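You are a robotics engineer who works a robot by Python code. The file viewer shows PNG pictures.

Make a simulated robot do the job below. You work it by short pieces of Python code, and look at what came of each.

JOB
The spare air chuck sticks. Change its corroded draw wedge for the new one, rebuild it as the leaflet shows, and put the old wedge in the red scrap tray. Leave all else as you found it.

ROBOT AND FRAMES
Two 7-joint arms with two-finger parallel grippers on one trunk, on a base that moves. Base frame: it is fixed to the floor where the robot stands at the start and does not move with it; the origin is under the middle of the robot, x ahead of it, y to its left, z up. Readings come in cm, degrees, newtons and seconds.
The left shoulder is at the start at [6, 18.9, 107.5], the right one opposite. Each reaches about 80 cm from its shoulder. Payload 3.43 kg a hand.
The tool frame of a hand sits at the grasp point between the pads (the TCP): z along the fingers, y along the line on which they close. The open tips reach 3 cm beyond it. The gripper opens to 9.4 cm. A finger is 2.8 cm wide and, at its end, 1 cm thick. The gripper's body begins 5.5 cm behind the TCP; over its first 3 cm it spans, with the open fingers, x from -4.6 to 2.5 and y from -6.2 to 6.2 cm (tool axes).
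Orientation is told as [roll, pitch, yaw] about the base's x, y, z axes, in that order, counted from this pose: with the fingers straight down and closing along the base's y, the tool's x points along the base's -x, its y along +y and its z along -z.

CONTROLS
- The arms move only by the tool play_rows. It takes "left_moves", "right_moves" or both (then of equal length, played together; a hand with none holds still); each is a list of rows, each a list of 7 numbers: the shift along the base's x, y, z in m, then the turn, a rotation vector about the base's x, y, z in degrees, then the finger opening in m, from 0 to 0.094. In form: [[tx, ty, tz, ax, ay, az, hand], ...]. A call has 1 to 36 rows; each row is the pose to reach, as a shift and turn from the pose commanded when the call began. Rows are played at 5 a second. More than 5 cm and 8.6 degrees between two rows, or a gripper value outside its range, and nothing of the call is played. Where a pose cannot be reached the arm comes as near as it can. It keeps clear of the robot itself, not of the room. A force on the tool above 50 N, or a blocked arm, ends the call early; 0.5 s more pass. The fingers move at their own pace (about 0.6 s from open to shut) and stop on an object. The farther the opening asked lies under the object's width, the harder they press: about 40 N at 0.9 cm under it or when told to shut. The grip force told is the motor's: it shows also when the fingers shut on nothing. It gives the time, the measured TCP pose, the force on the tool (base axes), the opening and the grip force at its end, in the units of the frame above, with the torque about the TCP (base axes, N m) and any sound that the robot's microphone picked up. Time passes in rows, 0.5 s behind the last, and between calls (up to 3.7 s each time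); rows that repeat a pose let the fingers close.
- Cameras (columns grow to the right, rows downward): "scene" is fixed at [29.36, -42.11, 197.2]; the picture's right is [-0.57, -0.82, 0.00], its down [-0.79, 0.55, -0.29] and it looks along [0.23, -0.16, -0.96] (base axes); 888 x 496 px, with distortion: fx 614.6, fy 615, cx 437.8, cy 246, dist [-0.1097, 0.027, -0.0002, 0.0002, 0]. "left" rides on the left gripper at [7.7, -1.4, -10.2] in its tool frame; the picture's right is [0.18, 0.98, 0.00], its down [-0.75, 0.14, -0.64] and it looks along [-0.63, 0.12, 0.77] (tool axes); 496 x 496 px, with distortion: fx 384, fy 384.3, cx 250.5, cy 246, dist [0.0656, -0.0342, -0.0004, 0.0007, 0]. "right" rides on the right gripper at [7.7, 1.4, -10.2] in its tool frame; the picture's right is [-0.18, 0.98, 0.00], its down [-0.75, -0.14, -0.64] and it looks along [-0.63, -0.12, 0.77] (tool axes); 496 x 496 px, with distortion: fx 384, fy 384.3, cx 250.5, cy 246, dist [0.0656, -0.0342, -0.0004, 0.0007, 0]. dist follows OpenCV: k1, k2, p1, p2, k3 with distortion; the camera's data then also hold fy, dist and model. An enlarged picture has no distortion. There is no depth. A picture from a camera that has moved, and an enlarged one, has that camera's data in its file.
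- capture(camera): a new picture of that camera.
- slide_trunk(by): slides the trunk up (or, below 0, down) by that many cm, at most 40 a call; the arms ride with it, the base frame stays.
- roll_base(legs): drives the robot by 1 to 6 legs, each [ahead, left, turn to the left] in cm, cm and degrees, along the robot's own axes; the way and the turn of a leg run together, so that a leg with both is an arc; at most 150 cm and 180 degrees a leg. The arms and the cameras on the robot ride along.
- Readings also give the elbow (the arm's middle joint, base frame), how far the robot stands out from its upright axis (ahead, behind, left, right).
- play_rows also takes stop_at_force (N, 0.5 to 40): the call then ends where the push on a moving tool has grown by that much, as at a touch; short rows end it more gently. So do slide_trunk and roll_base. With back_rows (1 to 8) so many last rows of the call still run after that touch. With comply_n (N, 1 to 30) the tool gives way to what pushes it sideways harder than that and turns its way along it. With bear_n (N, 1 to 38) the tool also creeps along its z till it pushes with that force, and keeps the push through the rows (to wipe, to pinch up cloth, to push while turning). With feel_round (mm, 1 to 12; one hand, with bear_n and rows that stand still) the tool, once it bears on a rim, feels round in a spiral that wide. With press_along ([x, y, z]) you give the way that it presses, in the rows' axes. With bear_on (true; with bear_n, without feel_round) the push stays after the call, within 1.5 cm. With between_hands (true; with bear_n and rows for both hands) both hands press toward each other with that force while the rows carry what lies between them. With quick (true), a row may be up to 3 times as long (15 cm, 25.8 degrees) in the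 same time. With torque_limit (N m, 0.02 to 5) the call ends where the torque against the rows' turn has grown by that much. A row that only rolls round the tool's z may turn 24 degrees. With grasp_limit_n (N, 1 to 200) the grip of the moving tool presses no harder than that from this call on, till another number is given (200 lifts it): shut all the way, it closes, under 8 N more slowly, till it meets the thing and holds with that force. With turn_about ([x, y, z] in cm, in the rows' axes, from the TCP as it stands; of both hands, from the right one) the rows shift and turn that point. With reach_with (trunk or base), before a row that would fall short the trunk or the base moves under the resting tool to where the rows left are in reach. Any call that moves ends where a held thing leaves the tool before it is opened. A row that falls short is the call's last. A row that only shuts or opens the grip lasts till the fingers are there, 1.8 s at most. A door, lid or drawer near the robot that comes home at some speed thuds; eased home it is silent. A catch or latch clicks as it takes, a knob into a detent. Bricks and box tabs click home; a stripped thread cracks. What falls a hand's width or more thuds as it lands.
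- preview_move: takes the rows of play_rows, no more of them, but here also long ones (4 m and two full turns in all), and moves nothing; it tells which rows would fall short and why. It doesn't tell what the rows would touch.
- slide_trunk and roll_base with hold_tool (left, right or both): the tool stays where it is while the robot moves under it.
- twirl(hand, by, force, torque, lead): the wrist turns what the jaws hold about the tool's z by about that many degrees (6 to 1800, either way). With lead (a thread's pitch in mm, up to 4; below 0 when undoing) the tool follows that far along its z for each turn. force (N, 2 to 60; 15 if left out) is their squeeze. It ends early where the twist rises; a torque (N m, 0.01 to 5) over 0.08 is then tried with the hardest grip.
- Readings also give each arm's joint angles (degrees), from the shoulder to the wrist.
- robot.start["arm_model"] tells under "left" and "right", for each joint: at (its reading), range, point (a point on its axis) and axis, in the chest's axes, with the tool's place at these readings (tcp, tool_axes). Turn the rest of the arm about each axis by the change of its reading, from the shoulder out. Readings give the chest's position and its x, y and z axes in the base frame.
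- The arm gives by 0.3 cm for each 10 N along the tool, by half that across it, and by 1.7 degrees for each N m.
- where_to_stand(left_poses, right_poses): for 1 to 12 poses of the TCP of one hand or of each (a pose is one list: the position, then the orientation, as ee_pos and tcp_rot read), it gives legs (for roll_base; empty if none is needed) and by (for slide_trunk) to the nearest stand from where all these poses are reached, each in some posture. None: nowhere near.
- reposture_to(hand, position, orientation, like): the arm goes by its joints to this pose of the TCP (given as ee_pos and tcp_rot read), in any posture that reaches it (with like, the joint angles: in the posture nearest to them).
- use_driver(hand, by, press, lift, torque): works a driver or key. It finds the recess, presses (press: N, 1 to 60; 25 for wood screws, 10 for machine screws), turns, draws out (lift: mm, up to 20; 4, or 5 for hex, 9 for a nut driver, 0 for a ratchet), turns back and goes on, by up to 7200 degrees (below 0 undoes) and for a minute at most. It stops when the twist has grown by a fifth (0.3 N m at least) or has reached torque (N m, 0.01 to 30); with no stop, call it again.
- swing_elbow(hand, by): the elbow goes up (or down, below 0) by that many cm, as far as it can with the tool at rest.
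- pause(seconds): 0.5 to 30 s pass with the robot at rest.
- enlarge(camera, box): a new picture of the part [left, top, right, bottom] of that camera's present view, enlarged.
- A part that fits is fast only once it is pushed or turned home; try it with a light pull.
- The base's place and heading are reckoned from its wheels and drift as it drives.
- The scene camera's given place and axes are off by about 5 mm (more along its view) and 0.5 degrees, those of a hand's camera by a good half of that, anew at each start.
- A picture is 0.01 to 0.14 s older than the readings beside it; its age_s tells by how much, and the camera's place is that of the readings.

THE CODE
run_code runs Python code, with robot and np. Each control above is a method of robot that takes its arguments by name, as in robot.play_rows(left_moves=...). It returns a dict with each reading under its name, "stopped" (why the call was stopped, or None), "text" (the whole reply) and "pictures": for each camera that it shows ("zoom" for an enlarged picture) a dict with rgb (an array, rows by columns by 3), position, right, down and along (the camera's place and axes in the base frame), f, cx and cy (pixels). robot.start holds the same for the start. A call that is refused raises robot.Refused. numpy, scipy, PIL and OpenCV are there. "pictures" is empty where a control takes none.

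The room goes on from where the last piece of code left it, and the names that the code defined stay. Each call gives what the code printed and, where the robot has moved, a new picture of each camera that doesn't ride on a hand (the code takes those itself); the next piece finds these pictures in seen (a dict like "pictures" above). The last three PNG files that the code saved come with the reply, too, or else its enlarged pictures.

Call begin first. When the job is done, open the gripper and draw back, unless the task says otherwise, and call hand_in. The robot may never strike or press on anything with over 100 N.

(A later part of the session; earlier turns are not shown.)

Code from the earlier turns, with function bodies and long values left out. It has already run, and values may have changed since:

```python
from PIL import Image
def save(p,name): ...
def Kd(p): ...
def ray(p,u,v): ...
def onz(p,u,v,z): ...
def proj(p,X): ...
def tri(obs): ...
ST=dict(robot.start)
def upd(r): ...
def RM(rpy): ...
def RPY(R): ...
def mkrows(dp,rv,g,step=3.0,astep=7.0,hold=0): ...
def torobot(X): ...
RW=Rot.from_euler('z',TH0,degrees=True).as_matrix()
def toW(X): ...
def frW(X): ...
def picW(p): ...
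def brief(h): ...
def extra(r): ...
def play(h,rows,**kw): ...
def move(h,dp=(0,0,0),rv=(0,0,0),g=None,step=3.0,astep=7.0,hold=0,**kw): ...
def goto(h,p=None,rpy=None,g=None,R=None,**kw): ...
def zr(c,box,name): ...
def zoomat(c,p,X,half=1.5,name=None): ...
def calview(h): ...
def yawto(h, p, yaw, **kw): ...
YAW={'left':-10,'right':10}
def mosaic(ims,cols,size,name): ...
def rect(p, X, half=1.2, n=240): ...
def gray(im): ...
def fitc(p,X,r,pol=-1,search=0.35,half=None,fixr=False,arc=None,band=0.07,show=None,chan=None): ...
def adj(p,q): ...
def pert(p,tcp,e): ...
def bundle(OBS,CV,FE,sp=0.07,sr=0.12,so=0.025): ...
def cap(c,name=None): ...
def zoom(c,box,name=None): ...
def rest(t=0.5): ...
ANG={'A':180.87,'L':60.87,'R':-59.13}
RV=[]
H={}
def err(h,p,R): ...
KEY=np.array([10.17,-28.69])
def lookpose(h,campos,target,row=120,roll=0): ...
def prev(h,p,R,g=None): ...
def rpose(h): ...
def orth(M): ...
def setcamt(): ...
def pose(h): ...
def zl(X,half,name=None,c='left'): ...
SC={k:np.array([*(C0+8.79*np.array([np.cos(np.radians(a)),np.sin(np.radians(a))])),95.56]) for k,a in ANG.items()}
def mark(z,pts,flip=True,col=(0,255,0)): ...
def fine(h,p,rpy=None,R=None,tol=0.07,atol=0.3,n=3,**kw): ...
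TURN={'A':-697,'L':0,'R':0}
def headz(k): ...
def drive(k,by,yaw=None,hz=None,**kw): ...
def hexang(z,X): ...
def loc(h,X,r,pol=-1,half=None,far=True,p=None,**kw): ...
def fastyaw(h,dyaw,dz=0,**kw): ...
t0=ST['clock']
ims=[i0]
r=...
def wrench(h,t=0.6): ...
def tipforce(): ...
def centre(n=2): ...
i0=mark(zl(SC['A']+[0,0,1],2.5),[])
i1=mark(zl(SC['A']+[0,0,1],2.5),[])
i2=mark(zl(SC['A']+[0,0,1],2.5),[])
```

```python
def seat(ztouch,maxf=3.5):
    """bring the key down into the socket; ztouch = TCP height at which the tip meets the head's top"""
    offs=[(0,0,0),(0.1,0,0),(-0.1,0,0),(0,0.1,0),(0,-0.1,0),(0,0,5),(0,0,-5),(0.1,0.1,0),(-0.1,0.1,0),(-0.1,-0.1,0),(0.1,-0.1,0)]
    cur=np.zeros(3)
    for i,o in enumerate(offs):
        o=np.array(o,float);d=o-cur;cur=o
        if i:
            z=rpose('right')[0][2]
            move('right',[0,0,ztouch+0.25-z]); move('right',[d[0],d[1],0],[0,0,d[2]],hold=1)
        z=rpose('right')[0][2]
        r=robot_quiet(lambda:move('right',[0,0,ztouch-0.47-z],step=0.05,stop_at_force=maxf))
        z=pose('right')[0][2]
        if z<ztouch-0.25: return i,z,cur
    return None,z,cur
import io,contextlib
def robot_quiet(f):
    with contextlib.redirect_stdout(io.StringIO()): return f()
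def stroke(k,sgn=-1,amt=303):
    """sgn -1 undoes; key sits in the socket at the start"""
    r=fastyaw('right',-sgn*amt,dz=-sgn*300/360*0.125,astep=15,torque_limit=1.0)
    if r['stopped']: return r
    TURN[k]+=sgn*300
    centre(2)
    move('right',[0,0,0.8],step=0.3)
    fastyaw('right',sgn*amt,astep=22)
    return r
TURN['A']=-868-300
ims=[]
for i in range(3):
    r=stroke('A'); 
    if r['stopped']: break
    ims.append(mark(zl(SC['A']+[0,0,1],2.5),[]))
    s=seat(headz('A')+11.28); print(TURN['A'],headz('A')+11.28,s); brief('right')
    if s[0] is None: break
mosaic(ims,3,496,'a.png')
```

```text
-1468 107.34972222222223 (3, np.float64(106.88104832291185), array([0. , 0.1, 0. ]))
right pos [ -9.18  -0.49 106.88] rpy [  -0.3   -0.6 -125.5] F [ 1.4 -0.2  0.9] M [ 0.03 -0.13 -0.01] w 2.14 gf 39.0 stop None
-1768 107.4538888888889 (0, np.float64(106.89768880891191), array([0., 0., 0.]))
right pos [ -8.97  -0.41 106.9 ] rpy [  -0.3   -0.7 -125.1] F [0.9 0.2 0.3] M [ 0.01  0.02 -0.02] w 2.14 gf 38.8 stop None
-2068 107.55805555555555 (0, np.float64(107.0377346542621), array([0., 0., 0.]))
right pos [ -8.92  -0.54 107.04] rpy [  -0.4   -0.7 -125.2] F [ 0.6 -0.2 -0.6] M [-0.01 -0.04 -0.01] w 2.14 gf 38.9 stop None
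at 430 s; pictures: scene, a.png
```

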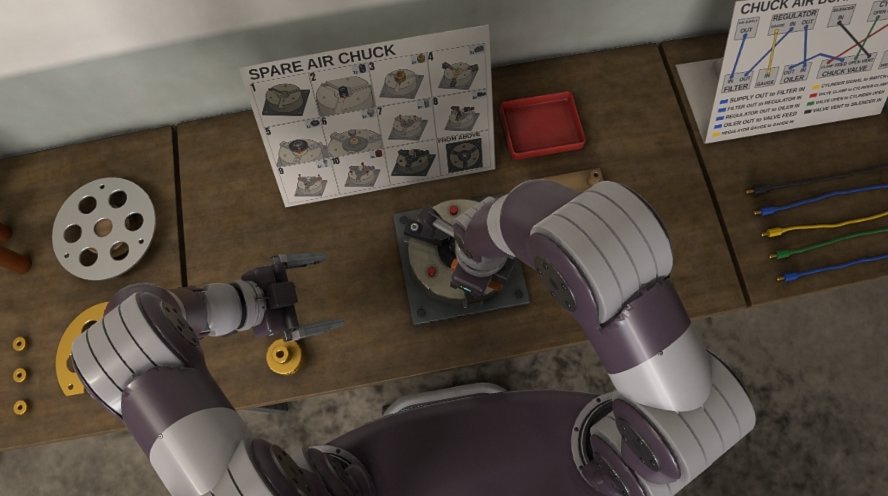

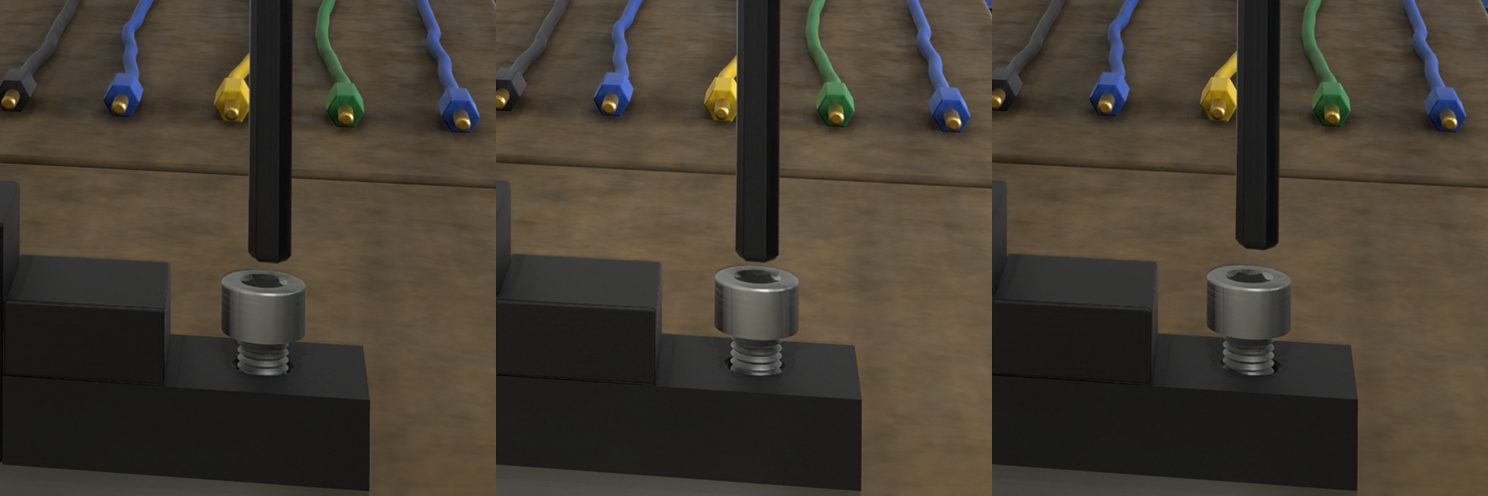

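```python
r=stroke('A'); brief('right')
i0=mark(zl(SC['A']+[0,0,1],2.5),[])
move('right',[0,0,3]); 
i1=mark(zl(SC['L']+[0,0,1],2.5),[]); i2=mark(zl(SC['R']+[0,0,1],2.5),[])
mosaic([i0,i1,i2],3,496,'a.png')
```

```text
right pos [ -9.25  -0.47 107.88] rpy [  -0.1   -0.6 -125.3] F [ 0.1 -0.2 -1. ] M [ 0.01  0.01 -0.03] w 2.14 gf 39.6 stop None
at 441 s; pictures: scene, a.png
```

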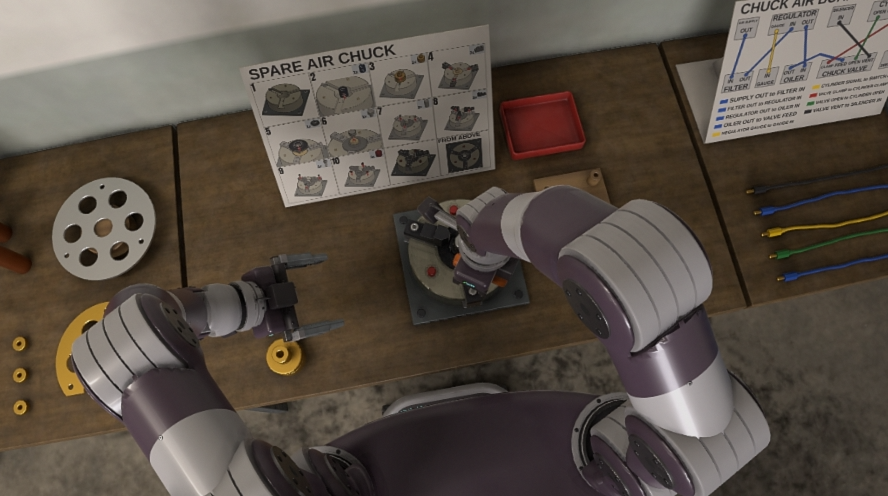

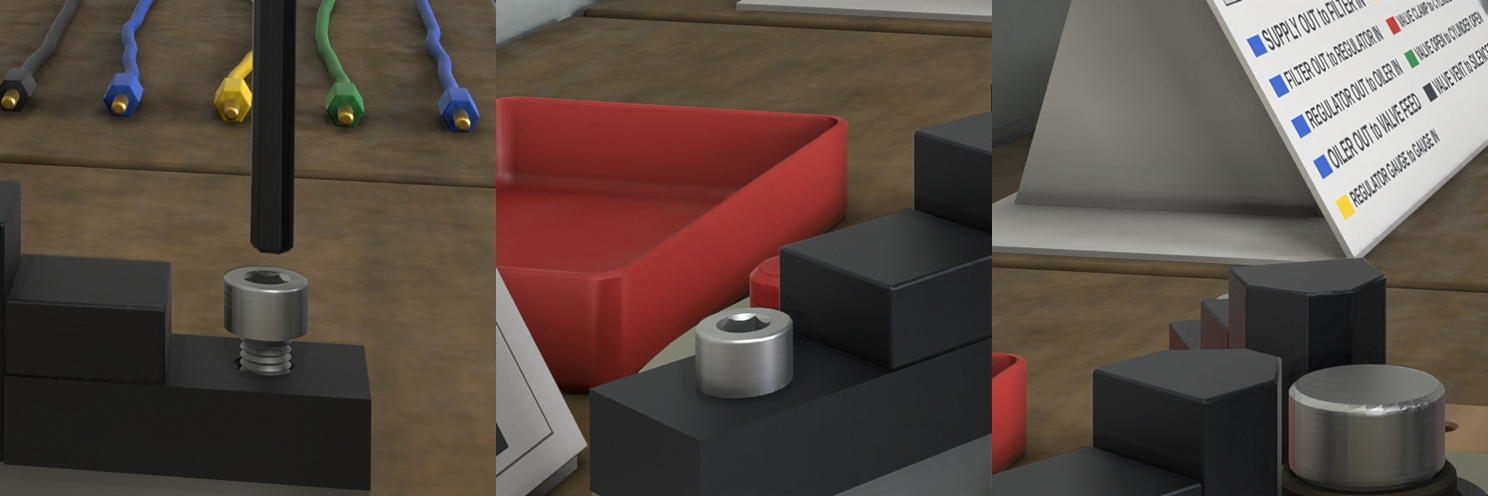

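```python
def syncyaw(h='right'):
    y=RPY(rpose(h)[1])[2]; j=ST[h+'_joint angles']
    est=(-j[0] if h=='right' else j[0])-j[6]
    YAW[h]=y+360*round((est-y)/360); return YAW[h]
def hover(k,yaw,hz):
    syncyaw(); t,R=rpose('right')
    if np.hypot(*(t[:2]-SC[k][:2]))>1:
        move('right',[0,0,110.7-t[2]]); yawto('right',[*SC[k][:2],110.7],yaw)
    yawto('right',[*SC[k][:2],hz+11.28+0.5],yaw)
    fine('right',[*SC[k][:2],hz+11.28+0.3],[0,0,yaw])
hover('L',-89.1,95.56); brief('right'); print(ST['right_joint angles'])
i0=mark(zl(SC['L']+[0,0,1],2.5),[])
s=seat(95.56+11.28); print(s); brief('right')
i1=mark(zl(SC['L']+[0,0,1],2.5),[])
if s[0] is not None:
    print(centre(2))
    for i in range(6):
        r=fastyaw('right',4,astep=2); f,m=wrench('right'); print(RPY(rpose('right')[1])[2],f,m)
mosaic([i0,i1],2,496,'a.png')
```

```text
right pos [  4.2    7.22 107.29] rpy [ -0.4   0.4 -88.9] F [-0.5  0.3 -0.9] M [-0.01 -0.02  0.  ] w 2.14 gf 39.3 stop None
[-26.5, 38.1, 23.0, 79.3, 0.8, 39.6, 114.3]
(0, np.float64(106.19271243007465), array([0., 0., 0.]))
right pos [  4.13   7.15 106.19] rpy [ -0.5   0.4 -89. ] F [-0.6 -0.2  2.8] M [-0.04  0.15  0.01] w 2.14 gf 39.0 stop None
[-0.66 -0.68]
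-85.3 [0.6  0.38 2.2 ] [ 0.1  -0.16 -0.01]
-81.40000000000002 [0.96 0.54 3.1 ] [ 0.03 -0.18 -0.06]
-77.10000000000001 [0.26 0.88 5.9 ] [ 0.02 -0.07 -0.08]
-73.20000000000003 [ 2.41 -0.24  2.1 ] [-0.06 -0.19 -0.1 ]
-69.4 [0.12 1.7  2.2 ] [ 0.05 -0.02 -0.1 ]
-65.30000000000001 [1.13 1.16 2.1 ] [ 0.04 -0.2  -0.03]
at 460 s; pictures: scene, a.png
```

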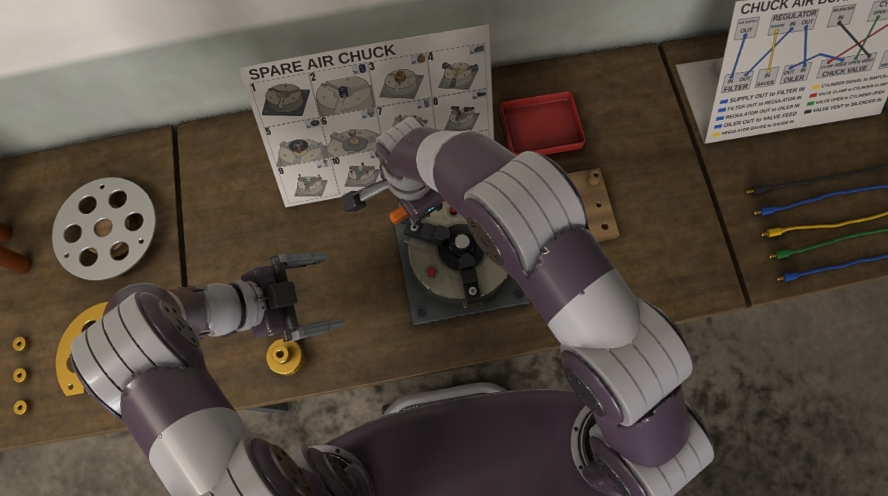

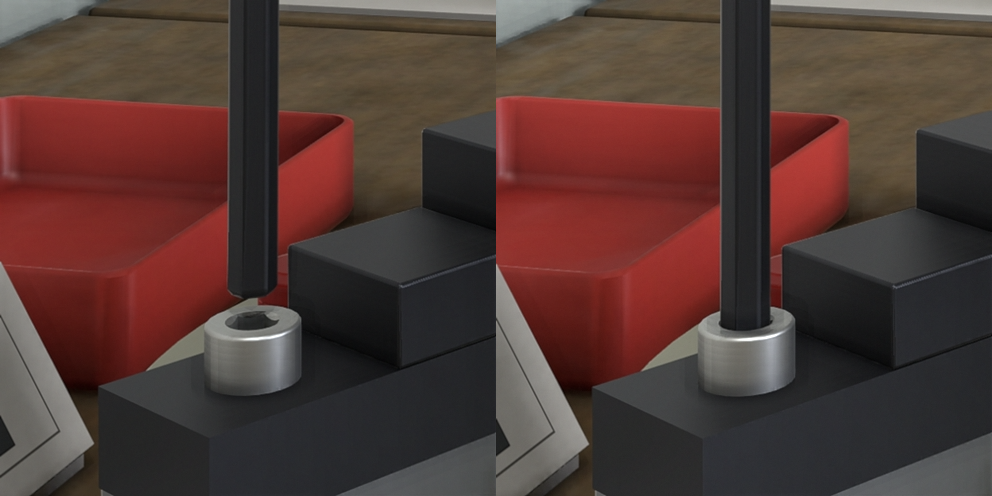

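```python
def headz(k): return SC[k][2]+float(np.clip(-TURN[k]/360*0.125,0,0.63))
def undo(k,first,n,show=True):
    ims=[]
    for i in range(n):
        amt=first if i==0 else 303
        r=fastyaw('right',amt,dz=headz_after(k,-(amt-3))-headz(k)+(0.05 if i==0 else 0),astep=15,torque_limit=1.0)
        if r['stopped']: print('stopped');break
        TURN[k]-=amt-3
        centre(2)
        move('right',[0,0,headz(k)+11.28+0.33-rpose('right')[0][2]],step=0.3)
        fastyaw('right',-303,astep=22)
        if show: ims.append(mark(zl(SC[k]+[0,0,1],2.5),[])[150:450,100:400])
        if i==n-1: break
        s=seat(headz(k)+11.28); print(TURN[k],round(headz(k)+11.28,2),s)
        if s[0] is None: break
    brief('right')
    if ims: mosaic(ims,4,300,'a.png')
def headz_after(k,d): return SC[k][2]+float(np.clip(-(TURN[k]+d)/360*0.125,0,0.63))
TURN['L']=-21
undo('L',243,8)
```

```text
-261 106.93 (0, np.float64(106.4031545892052), array([0., 0., 0.]))
-561 107.03 (0, np.float64(106.37895416326128), array([0., 0., 0.]))
-861 107.14 (0, np.float64(106.63649993534526), array([0., 0., 0.]))
-1161 107.24 (0, np.float64(106.92072955166759), array([0., 0., 0.]))
-1461 107.35 (0, np.float64(106.84568731813395), array([0., 0., 0.]))
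-1761 107.45 (0, np.float64(107.14666713520408), array([0., 0., 0.]))
-2061 107.47 (0, np.float64(107.10329271572465), array([0., 0., 0.]))
right pos [  4.06   7.05 107.73] rpy [  -0.4    0.2 -124.8] F [ 0.7  0.1 -1.2] M [-0.    0.03 -0.03] w 2.14 gf 39.3 stop None
at 567 s; pictures: scene, a.png
```

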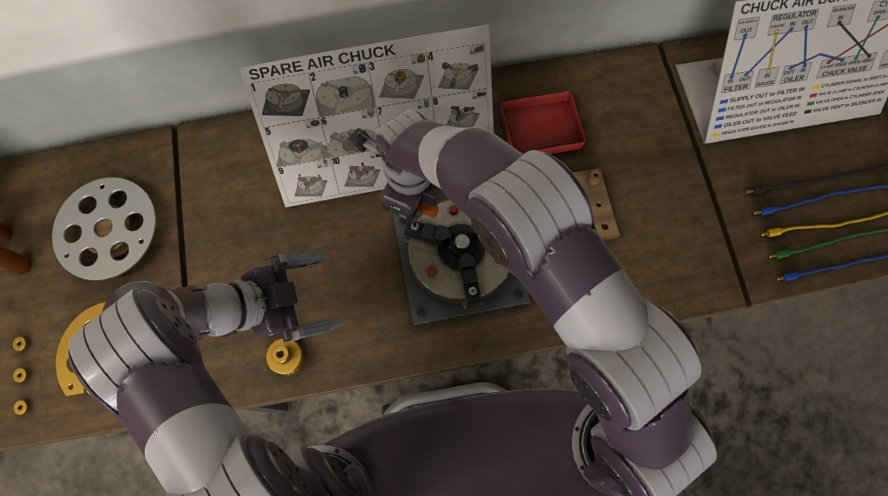

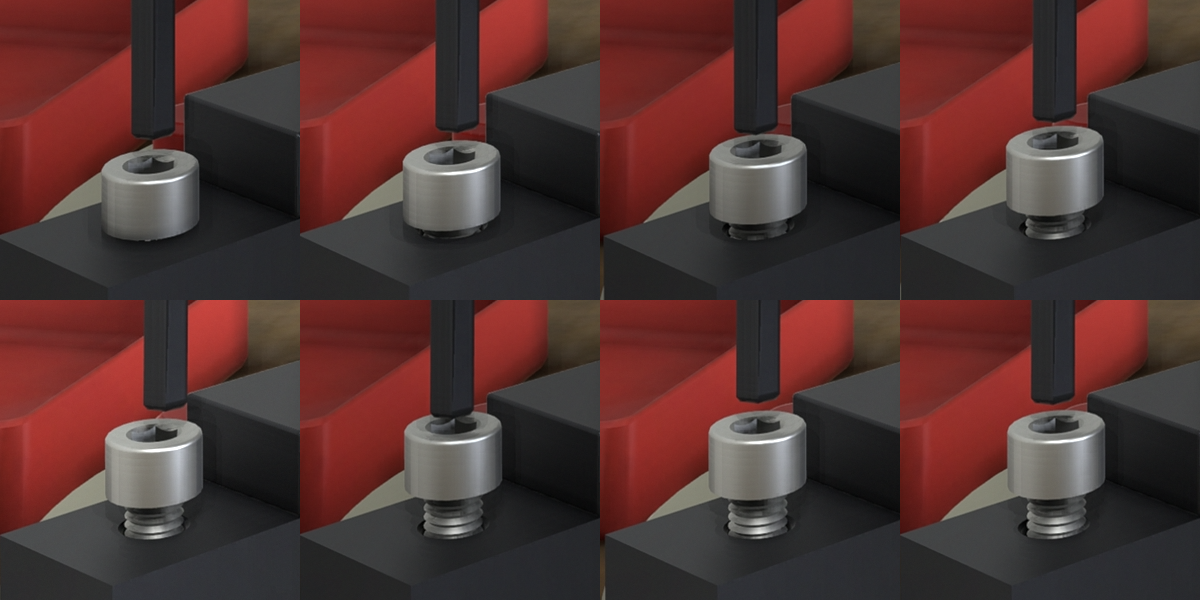

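```python
def undo(k,first,n,show=True):
    ims=[]
    for i in range(n):
        amt=first if i==0 else 303
        r=fastyaw('right',amt,dz=headz_after(k,-(amt-3))-headz(k),astep=15,torque_limit=1.0)
        if r['stopped']: print('stopped');break
        TURN[k]-=amt-3
        centre(2)
        move('right',[0,0,headz(k)+11.28+0.45-rpose('right')[0][2]],step=0.3)
        fastyaw('right',-303,astep=22)
        if show: ims.append(mark(zl(SC[k]+[0,0,1],2.5),[])[150:450,100:400])
        if i==n-1: break
        s=seat(headz(k)+11.28); print(TURN[k],round(headz(k)+11.28,2),s)
        if s[0] is None: break
    brief('right')
    if ims: mosaic(ims,4,300,'a.png')
hover('R',-89.1,95.56); brief('right'); print(ST['right_joint angles'])
pL,RL=lookpose('left',[-16,36,117],[0,-2,97],140); print(pL,RPY(RL)); goto('left',pL,R=RL); rest(); brief('left')
L=cap('left');Image.fromarray(L['rgb'][::-1,::-1]).save('b.png')
zl(SC['R']+[0,0,1],2.5,'c.png')
s=seat(95.56+11.28); print(s); brief('right')
if s[0] is not None:
    centre(2); undo('R',256.8,7)
```

```text
right pos [  4.2   -7.93 107.16] rpy [  0.2  -0.3 -89.2] F [-0.   0.8 -0.6] M [0.01 0.   0.01] w 2.14 gf 39.3 stop None
[-7.5, 28.8, 32.1, 86.0, -0.4, 32.7, 96.6]
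[-11.16  24.43 114.2 ] [  8.63 -38.8  -80.76]
left pos [-11.44  24.15 114.47] rpy [  8.5 -38.9 -80.9] F [-0.5  0.2 -0.5] M [0.   0.   0.02] w 9.42 gf 0.1 stop None
(3, np.float64(106.3099145709153), array([0. , 0.1, 0. ]))
right pos [  4.25  -7.9  106.31] rpy [ -0.1   0.1 -89.2] F [ 1.2 -0.2  1.7] M [ 0.04 -0.02  0.  ] w 2.14 gf 39.1 stop None
-253.8 106.93 (0, np.float64(106.42462281410383), array([0., 0., 0.]))
-553.8 107.03 (0, np.float64(106.61388308218572), array([0., 0., 0.]))
-853.8 107.14 (0, np.float64(106.82133098123745), array([0., 0., 0.]))
-1153.8 107.24 (0, np.float64(106.97712001569374), array([0., 0., 0.]))
-1453.8 107.34 (0, np.float64(106.98933007242809), array([0., 0., 0.]))
-1753.8 107.45 (0, np.float64(107.09941044042444), array([0., 0., 0.]))
right pos [  4.32  -8.03 108.01] rpy [   0.1   -0.2 -135.4] F [-0.3 -0.3 -1.4] M [-0.02  0.01 -0.05] w 2.14 gf 39.7 stop None
at 690 s; pictures: scene, b.png, c.png, a.png
```

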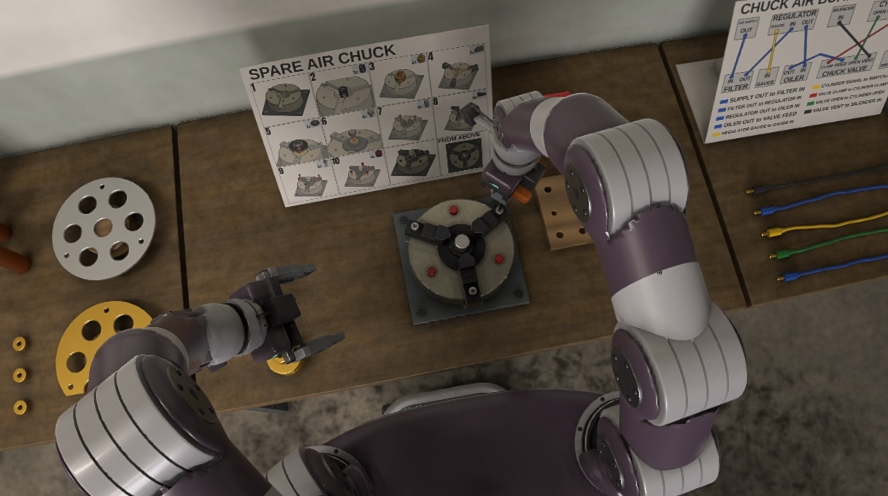

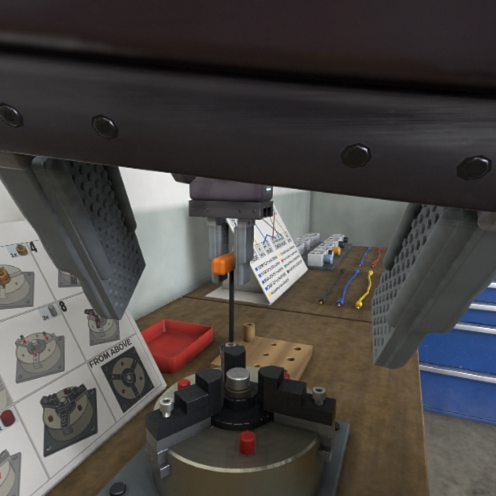

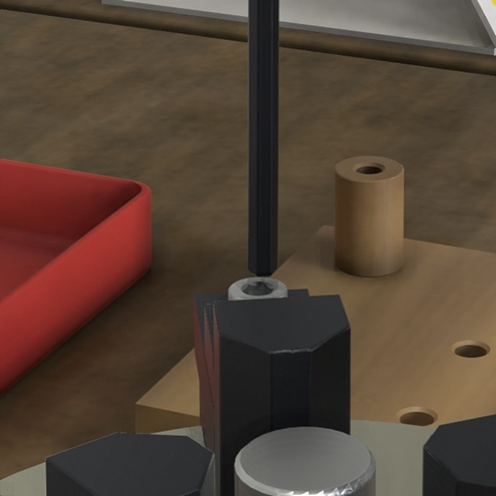

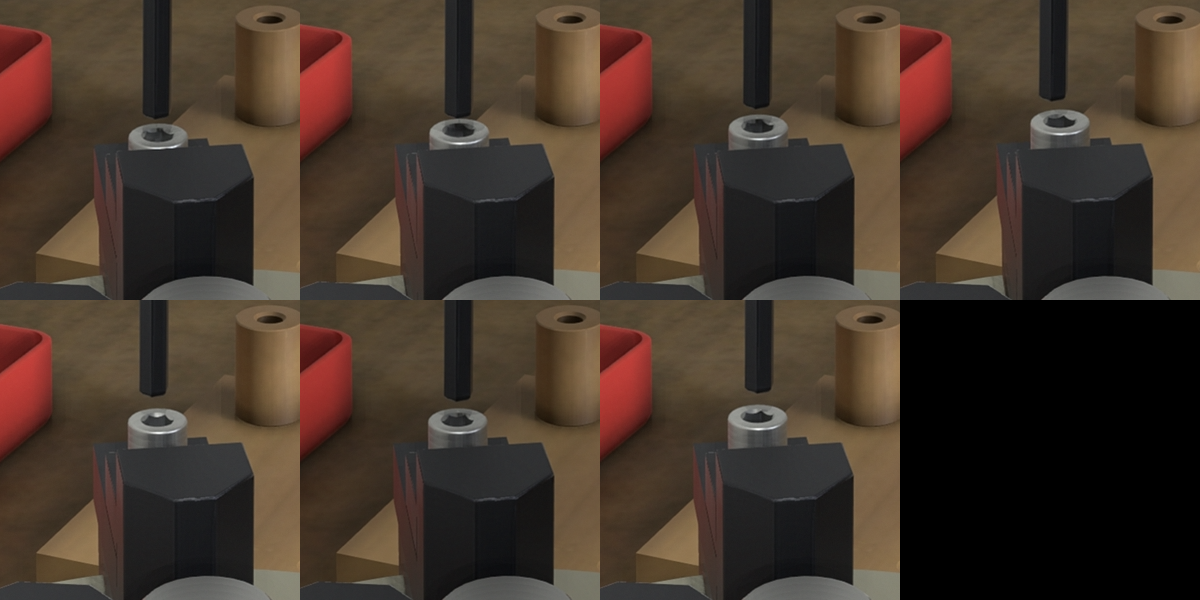

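```python
def seat(ztouch,maxf=3.5,depth=0.57,ok=0.33):
    offs=[(0,0,0),(0,0.1,0),(0,-0.1,0),(0.1,0,0),(-0.1,0,0),(0,0,6),(0,0,-6),(0.1,0.1,0),(-0.1,0.1,0),(-0.1,-0.1,0),(0.1,-0.1,0)]
    cur=np.zeros(3)
    for i,o in enumerate(offs):
        o=np.array(o,float);d=o-cur;cur=o
        if i:
            z=rpose('right')[0][2]
            move('right',[0,0,ztouch+0.25-z]); move('right',[d[0],d[1],0],[0,0,d[2]],hold=1)
        z=(rpose('right')[0][2]+pose('right')[0][2])/2
        r=robot_quiet(lambda:move('right',[0,0,ztouch-depth-z],step=0.05,stop_at_force=maxf))
        z=(rpose('right')[0][2]+pose('right')[0][2])/2
        if z<ztouch-ok: return i,round(float(z),2),cur
    return None,z,cur
s=seat(headz('R')+11.28); print(s)
if s[0] is not None: undo('R',303,2)
```

```text
(0, 106.9, array([0., 0., 0.]))
-2353.8 107.47 (0, 106.91, array([0., 0., 0.]))
right pos [  4.21  -8.14 107.89] rpy [   0.    -0.1 -135.4] F [ 0.3 -0.2 -0.1] M [0.03 0.   0.02] w 2.14 gf 39.3 stop None
at 720 s; pictures: scene, a.png
```

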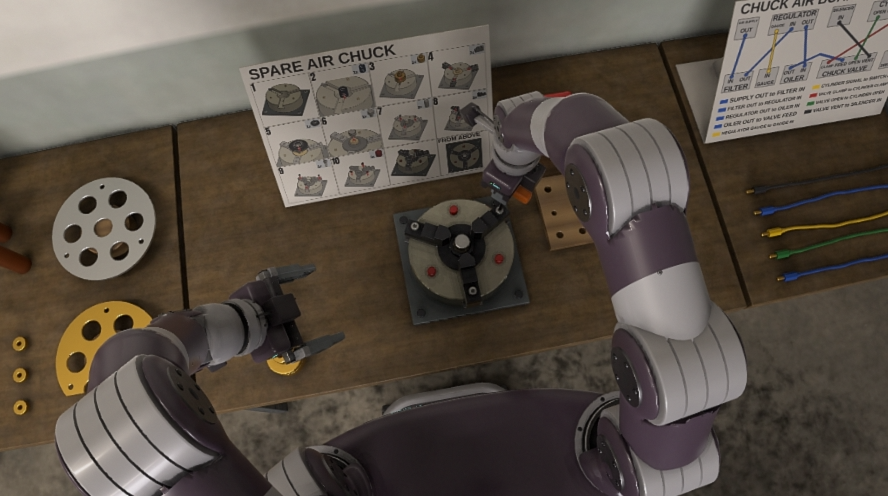

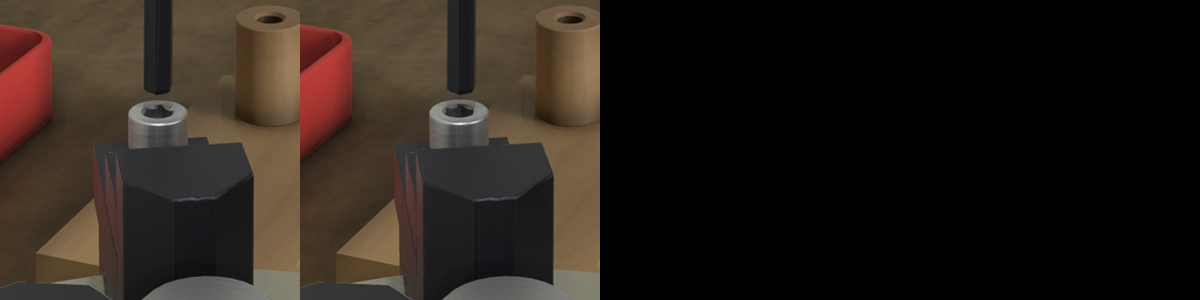

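```python
syncyaw(); move('right',[0,0,3]); yawto('right',[*KEY,110],90.8)
goto('right',[*KEY,102],[0,0,90.8]); fine('right',[*KEY,101.7],[0,0,90.8]); brief('right')
i0=mark(zl([*KEY,90.5],2.5),[[*KEY,89.9]])
r=move('right',[0,0,-1.5],step=0.07,stop_at_force=3); brief('right')
i1=mark(zl([*KEY,90.5],2.5),[])
mosaic([i0,i1],2,496,'a.png')
```

```text
right pos [ 10.27 -28.65 101.71] rpy [ 0.1  0.2 90.6] F [-0.9  0.5  0.2] M [ 0.02 -0.04 -0.01] w 2.14 gf 39.1 stop None
right pos [ 10.1  -28.66 100.34] rpy [-0.1  0.  90.6] F [-0.9  0.1 -0.7] M [0.02 0.08 0.03] w 2.14 gf 39.2 stop None
at 736 s; pictures: scene, a.png
```

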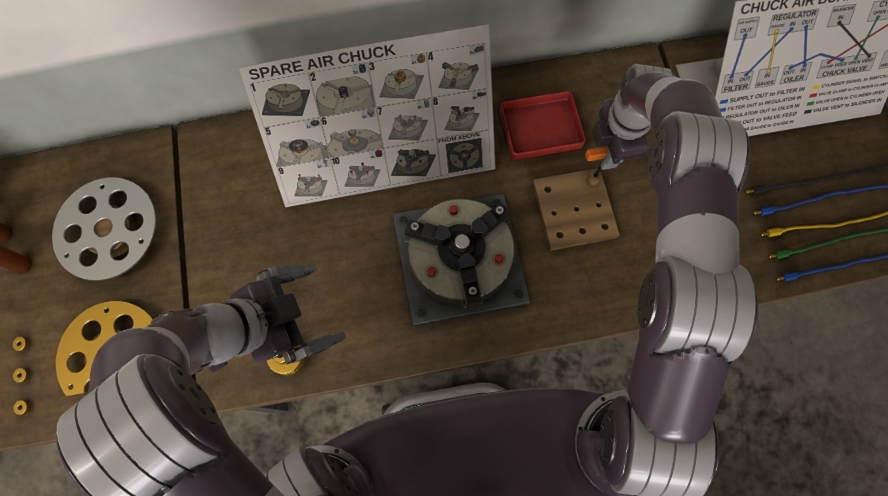

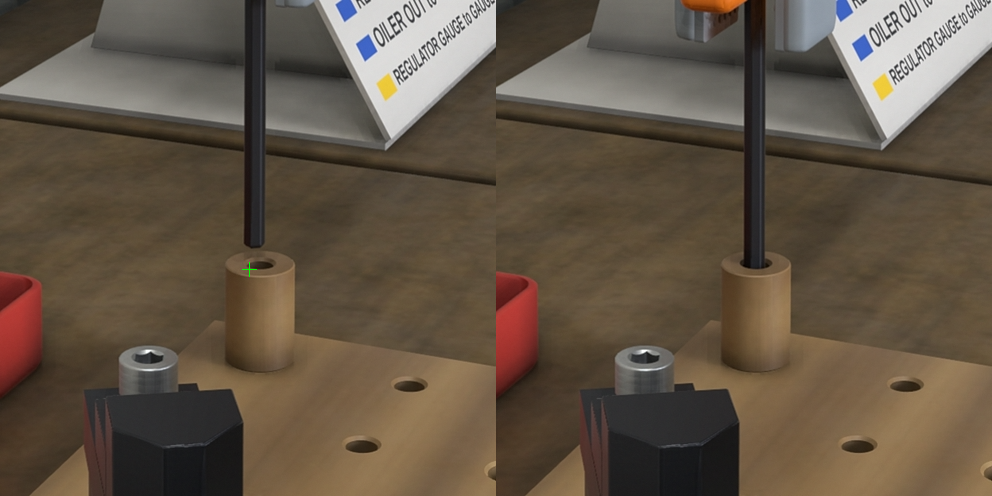

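```python
r=move('right',[0,0,-3.3],step=0.1,stop_at_force=4); brief('right')
move('right',g=0.045,hold=3); brief('right')
move('right',[0,0,7],step=1.5); 
i0=mark(zl([*KEY,94],5),[])
def rad(k): a=np.radians(ANG[k]); return np.array([np.cos(a),np.sin(a),0])
JY={'A':0.87,'L':-119.13,'R':120.87}
XOFF=0.75
k='A'; P=SC[k]+rad(k)*XOFF
yawto('right',[*P[:2],106],JY[k],g=0.028)
goto('right',[*P[:2],101],[0,0,JY[k]]); fine('right',[*P[:2],100.5],[0,0,JY[k]]); brief('right')
p=cap('right','b.png')
c,im=loc('right',[*SC[k][:2],96.19],0.635,p=p); print(c)
i1=mark(zl(SC[k]+[0,0,1],3),[])
mosaic([i0,i1,im],3,400,'a.png')
```

```text
right pos [ 10.1  -28.63  97.05] rpy [ 0.   0.  90.6] F [ 0.2  0.1 -0.7] M [0.02 0.01 0.  ] w 2.14 gf 39.5 stop None
right pos [ 10.11 -28.66  97.05] rpy [ 0.1  0.  90.6] F [-0.9 -1.  -0.2] M [ 0.02 -0.04  0.02] w 4.56 gf 0.0 stop None
right pos [ -9.7   -0.41 100.59] rpy [ 0.2 -0.5  0.9] F [ 0.3 -0.3  0.5] M [-0.01  0.01  0.  ] w 2.85 gf 0.0 stop None
[-9.14 -0.43 96.19]
at 752 s; pictures: scene, b.png, a.png
```

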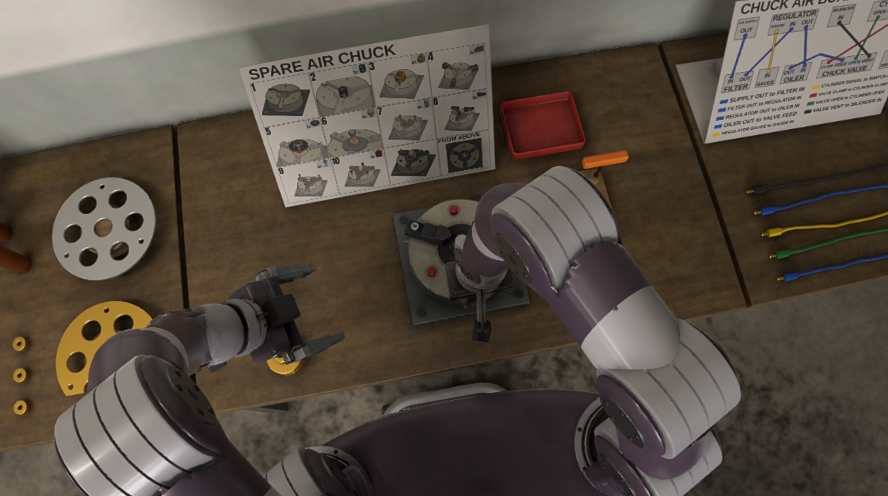

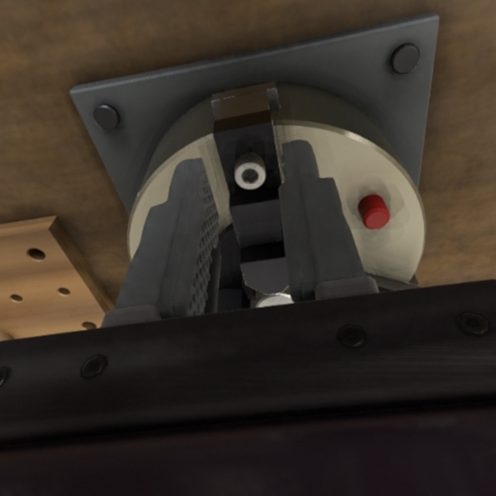

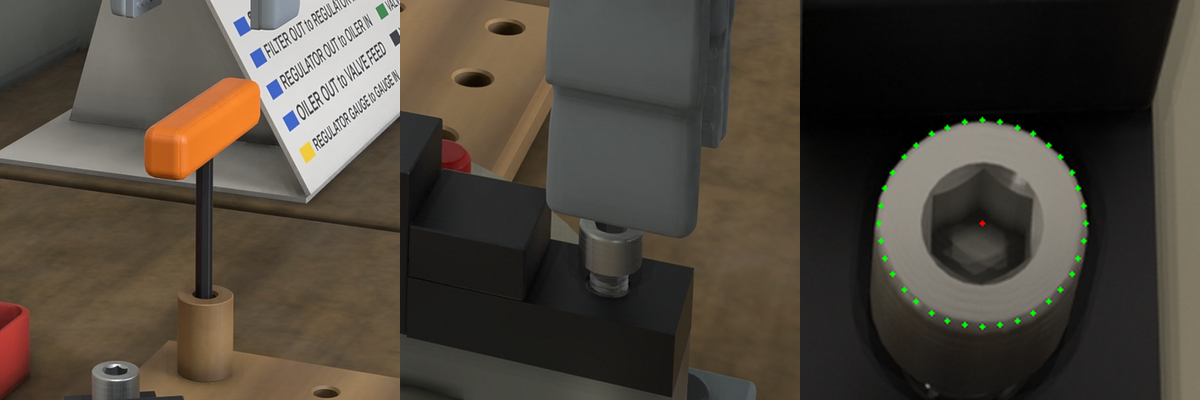

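```python
def grip(h,n=20,pre=None):
    if pre: move(h,g=pre,hold=1)
    r=move(h,g=0.0,hold=6,grasp_limit_n=n); brief(h); return r
def intool(h,X):
    t,R=pose(h); return R.T@(np.array(X)-t)
P=np.array([-9.1,-0.47,0])+rad('A')*XOFF
goto('right',[*P[:2],98.35],[0,0,JY['A']],step=0.3,stop_at_force=4); fine('right',[*P[:2],98.35],[0,0,JY['A']],stop_at_force=4); brief('right')
grip('right',20)
cap('right','b.png')
r=move('right',[0,0,3.0],step=0.15,stop_at_force=6); brief('right')
t,R=pose('right')
i1=mark(zl(t+[0,0,-4],3),[])
p=cap('right'); z=zoomat('right',p,t+[0.75,0,-3.5],2.5)
mosaic([i1,z['rgb']],2,496,'a.png')
```

```text
right pos [-9.91 -0.51 98.36] rpy [-0.2 -0.2  1.1] F [ 0.3  0.1 -0.4] M [0.02 0.02 0.02] w 2.85 gf 0.0 stop None
right pos [-9.92 -0.44 98.35] rpy [0.  0.1 0.8] F [ 1.2  1.3 -0.1] M [ 0.   -0.01 -0.01] w 1.19 gf 19.8 stop None
right pos [ -9.8   -0.41 101.27] rpy [0.  0.1 0.7] F [ 0.5  0.1 -0.3] M [ 0.02 -0.   -0.06] w 1.19 gf 19.4 stop None
at 763 s; pictures: scene, b.png, a.png
```

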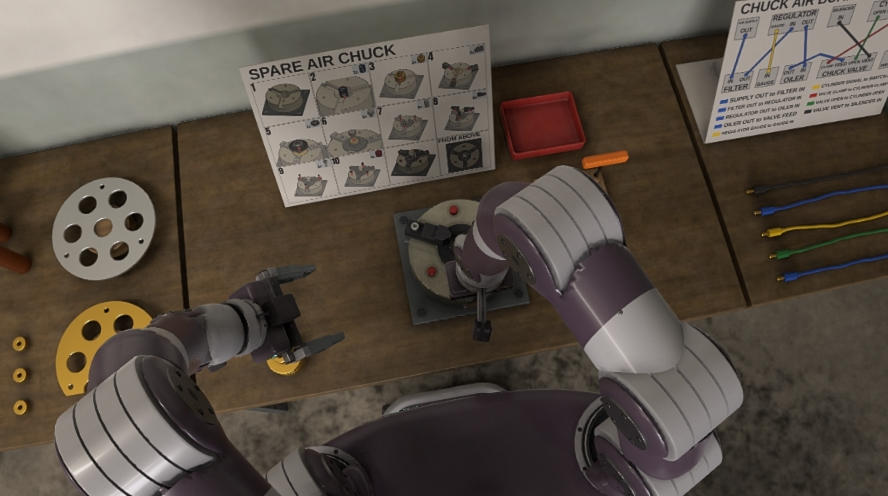

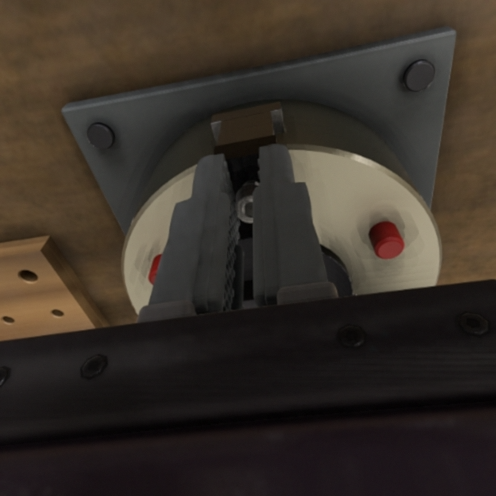

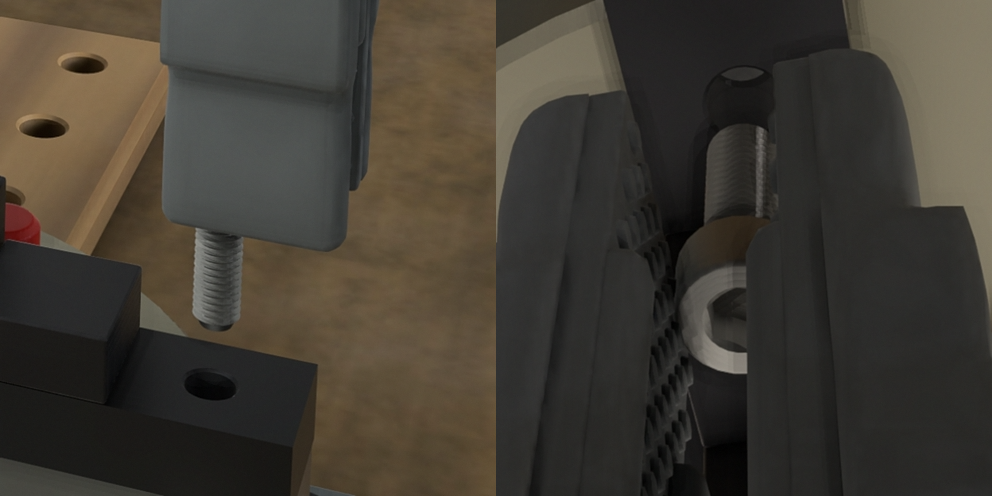

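```python
for n in H: H[n][2]=86.72
ims=[]
for n,r0 in(('P1',0.7),('S1',0.52),('PL',0.68)):
    c,r_,im,sc=fitc(RV[1][2],H[n],r0,0,search=0.15);print(n,c,r_);ims.append(im)
SCR=np.array([-0.78,0,5.4])
def at(h,X,off,yaw): # TCP that puts tool point off at X
    return np.array(X,float)-RM([0,0,yaw])@np.array(off,float)
move('right',[0,0,3]); 
T=at('right',H['S1'],SCR,0.87)
yawto('right',[*T[:2],104],0.87); goto('right',T+[0,0,1.5],[0,0,0.87]); fine('right',T+[0,0,0.6],[0,0,0.87]); brief('right')
p=cap('right','b.png'); t,R=pose('right'); z=zoomat('right',p,H['S1'],2.5)
ims.append(mark(z,[H['S1'],t+R@SCR],flip=False)); ims.append(mark(zl(H['S1']+[0,0,1],2.5),[]))
mosaic(ims,3,450,'a.png')
```

```text
P1 [  0.54 -19.87  86.72] 0.6406761452596619
S1 [  5.03 -19.8   86.72] 0.4573902051451445
PL [ 10.02 -19.73  86.72] 0.6341349212819927
right pos [  4.38 -19.75  92.72] rpy [ 0.1 -0.2  0.6] F [ 0.2 -0.   0. ] M [-0.03 -0.    0.01] w 1.19 gf 19.8 stop None
at 770 s; pictures: scene, b.png, a.png
```

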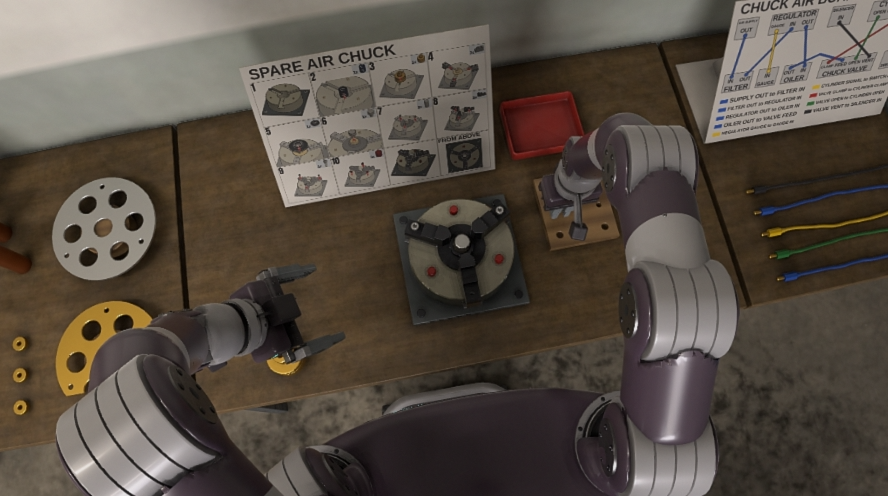

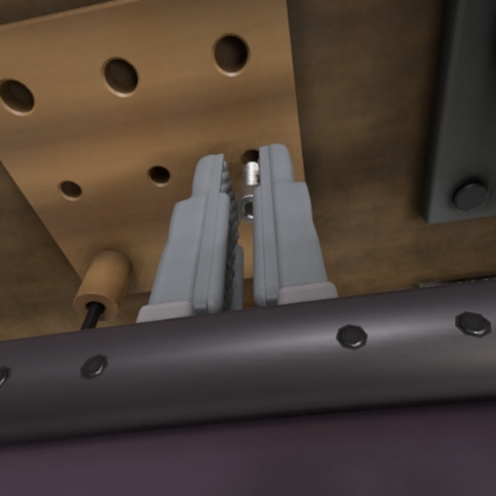

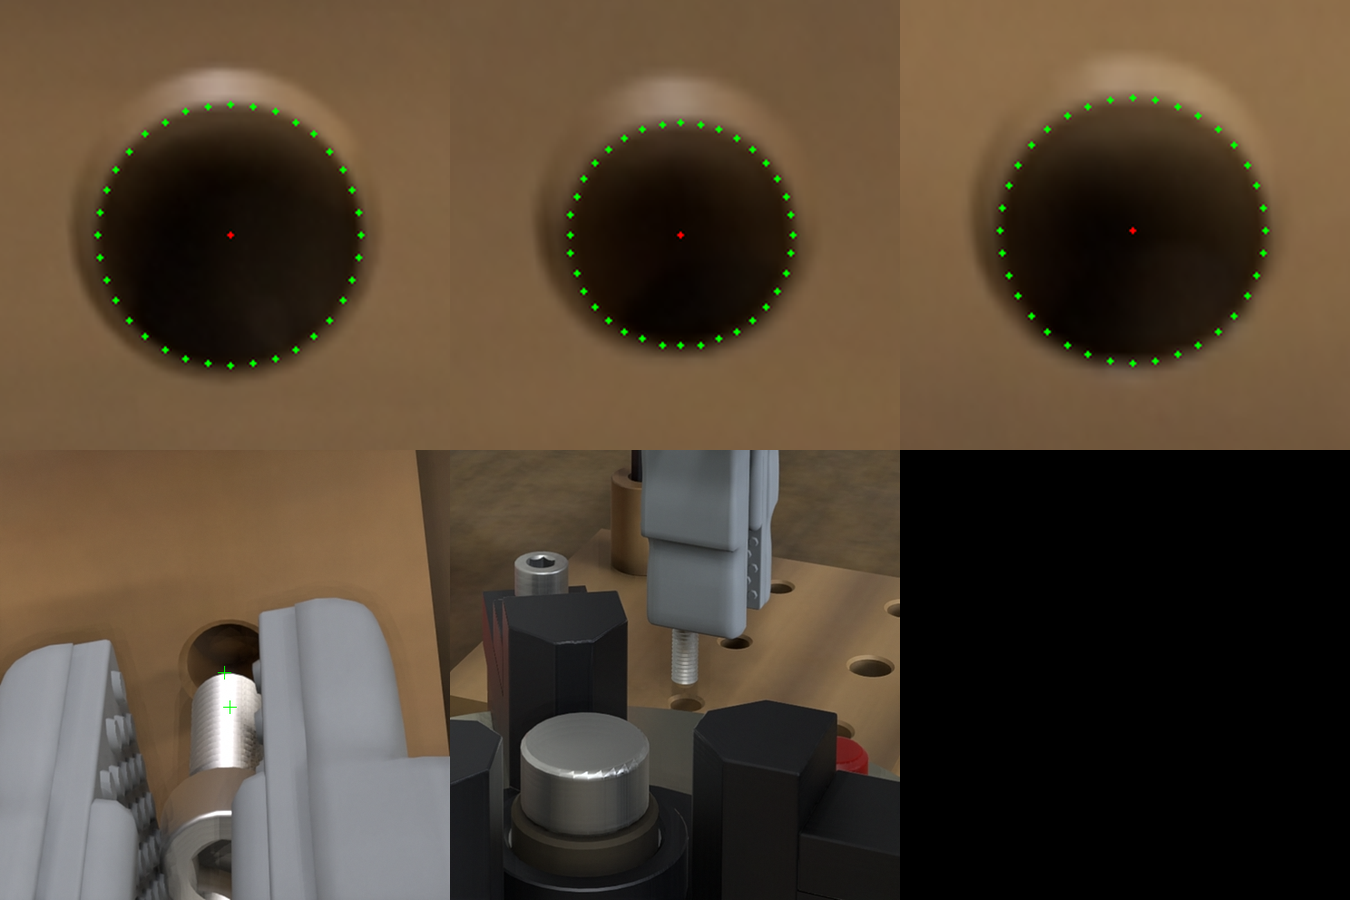

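```python
def zmean(h): return (rpose(h)[0][2]+2*pose(h)[0][2])/3
def lower(h,zrim,zend,maxf=3.0,ok=0.4,d=0.1,step=0.06,offs=None):
    """lower the held part; zrim = TCP height at which it would meet the rim. Tries offsets if it stops on the rim."""
    offs=offs or [(0,0),(0,1),(0,-1),(1,0),(-1,0),(1,1),(-1,1),(-1,-1),(1,-1)]
    cur=np.zeros(2)
    for i,o in enumerate(offs):
        o=np.array(o,float)*d;dd=o-cur;cur=o
        if i:
            move(h,[0,0,zrim+0.25-zmean(h)]); move(h,[dd[0],dd[1],0],hold=1)
        z=zmean(h); z1=max(zend,zrim-ok-0.3)
        r=robot_quiet(lambda:move(h,[0,0,z1-z],step=max(step,(z-z1)/35),stop_at_force=maxf))
        z=zmean(h)
        if z<zrim-ok or not r['stopped']:
            if not r['stopped'] and z>zend+0.05:
                r=robot_quiet(lambda:move(h,[0,0,zend-z],step=max(0.1,(z-zend)/35),stop_at_force=maxf)); z=zmean(h)
            print('in at try',i,'z',round(z,2),'stopped' if r['stopped'] else 'free'); return True
        print('rim at',round(z,2))
    return False
ok=lower('right',92.12,89.8); brief('right')
i0=mark(zl(H['S1']+[0,0,1],2.5),[])
p=cap('right','b.png'); Image.fromarray(i0).save('a.png')
```

```text
in at try 0 z 91.26 stopped
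right pos [  4.46 -19.61  91.31] rpy [-0.  -0.3  0.7] F [-0.8 -0.7 -0.6] M [-0.01  0.02 -0.01] w 1.19 gf 19.5 stop stopped in row 5 (right hand): the force on the tool changed by as much as was asked; the commanded pose now lies on the row's line, as far along as the tool got
at 776 s; pictures: scene, b.png, a.png
```

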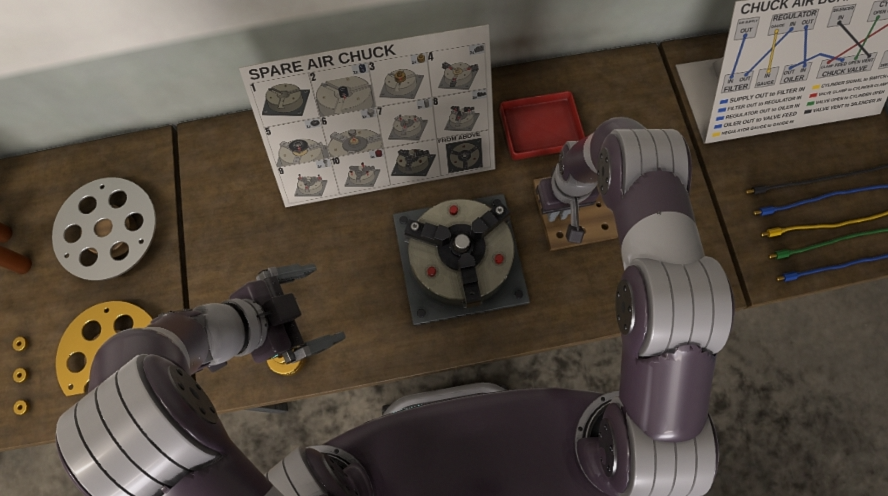

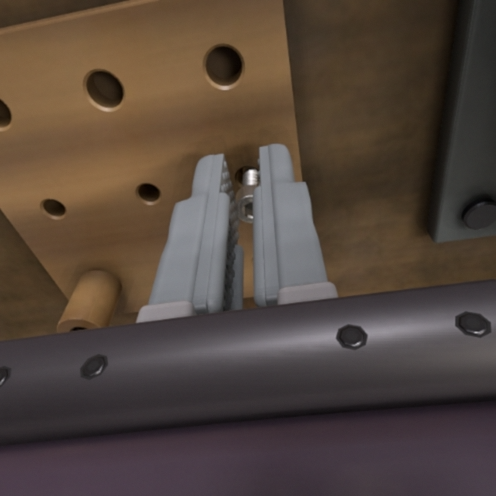

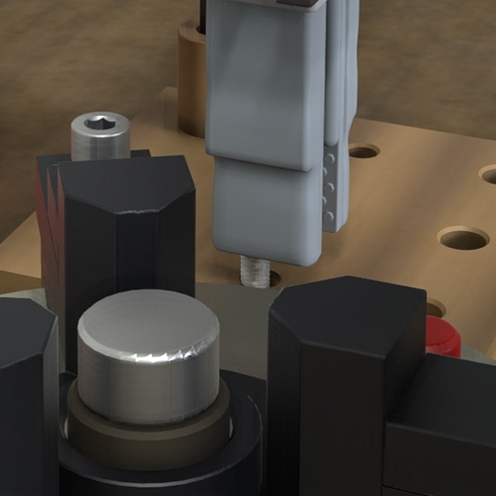

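```python
move('right',[-0.1,-0.08,0.1],hold=1); print(wrench('right'))
r=move('right',[0,0,-1.5],step=0.07,stop_at_force=5); brief('right'); print(wrench('right'))
i0=mark(zl(H['S1']+[0,0,1],2.5),[])
p=cap('right'); z=zoomat('right',p,H['S1'],2.5)
mosaic([i0,z['rgb']],2,496,'a.png')
```

```text
(array([ 0.25, -0.32,  1.5 ]), array([-0.  , -0.04, -0.01]))
  >> stopped in row 7 (right hand): the force on the tool changed by as much as was asked; the commanded pose now lies on the row's line, as far along as the tool got
right pos [  4.21 -19.64  91.22] rpy [ 0.1 -0.2  0.7] F [-1.   0.2 -0.7] M [0.03 0.01 0.  ] w 1.19 gf 19.6 stop stopped in row 7 (right hand): the force on the tool changed by as much as was asked; the commanded pose now lies on the row's line, as far along as the tool got
(array([-0.22,  0.01,  0.  ]), array([-0.01, -0.05,  0.01]))
at 780 s; pictures: scene, a.png
```

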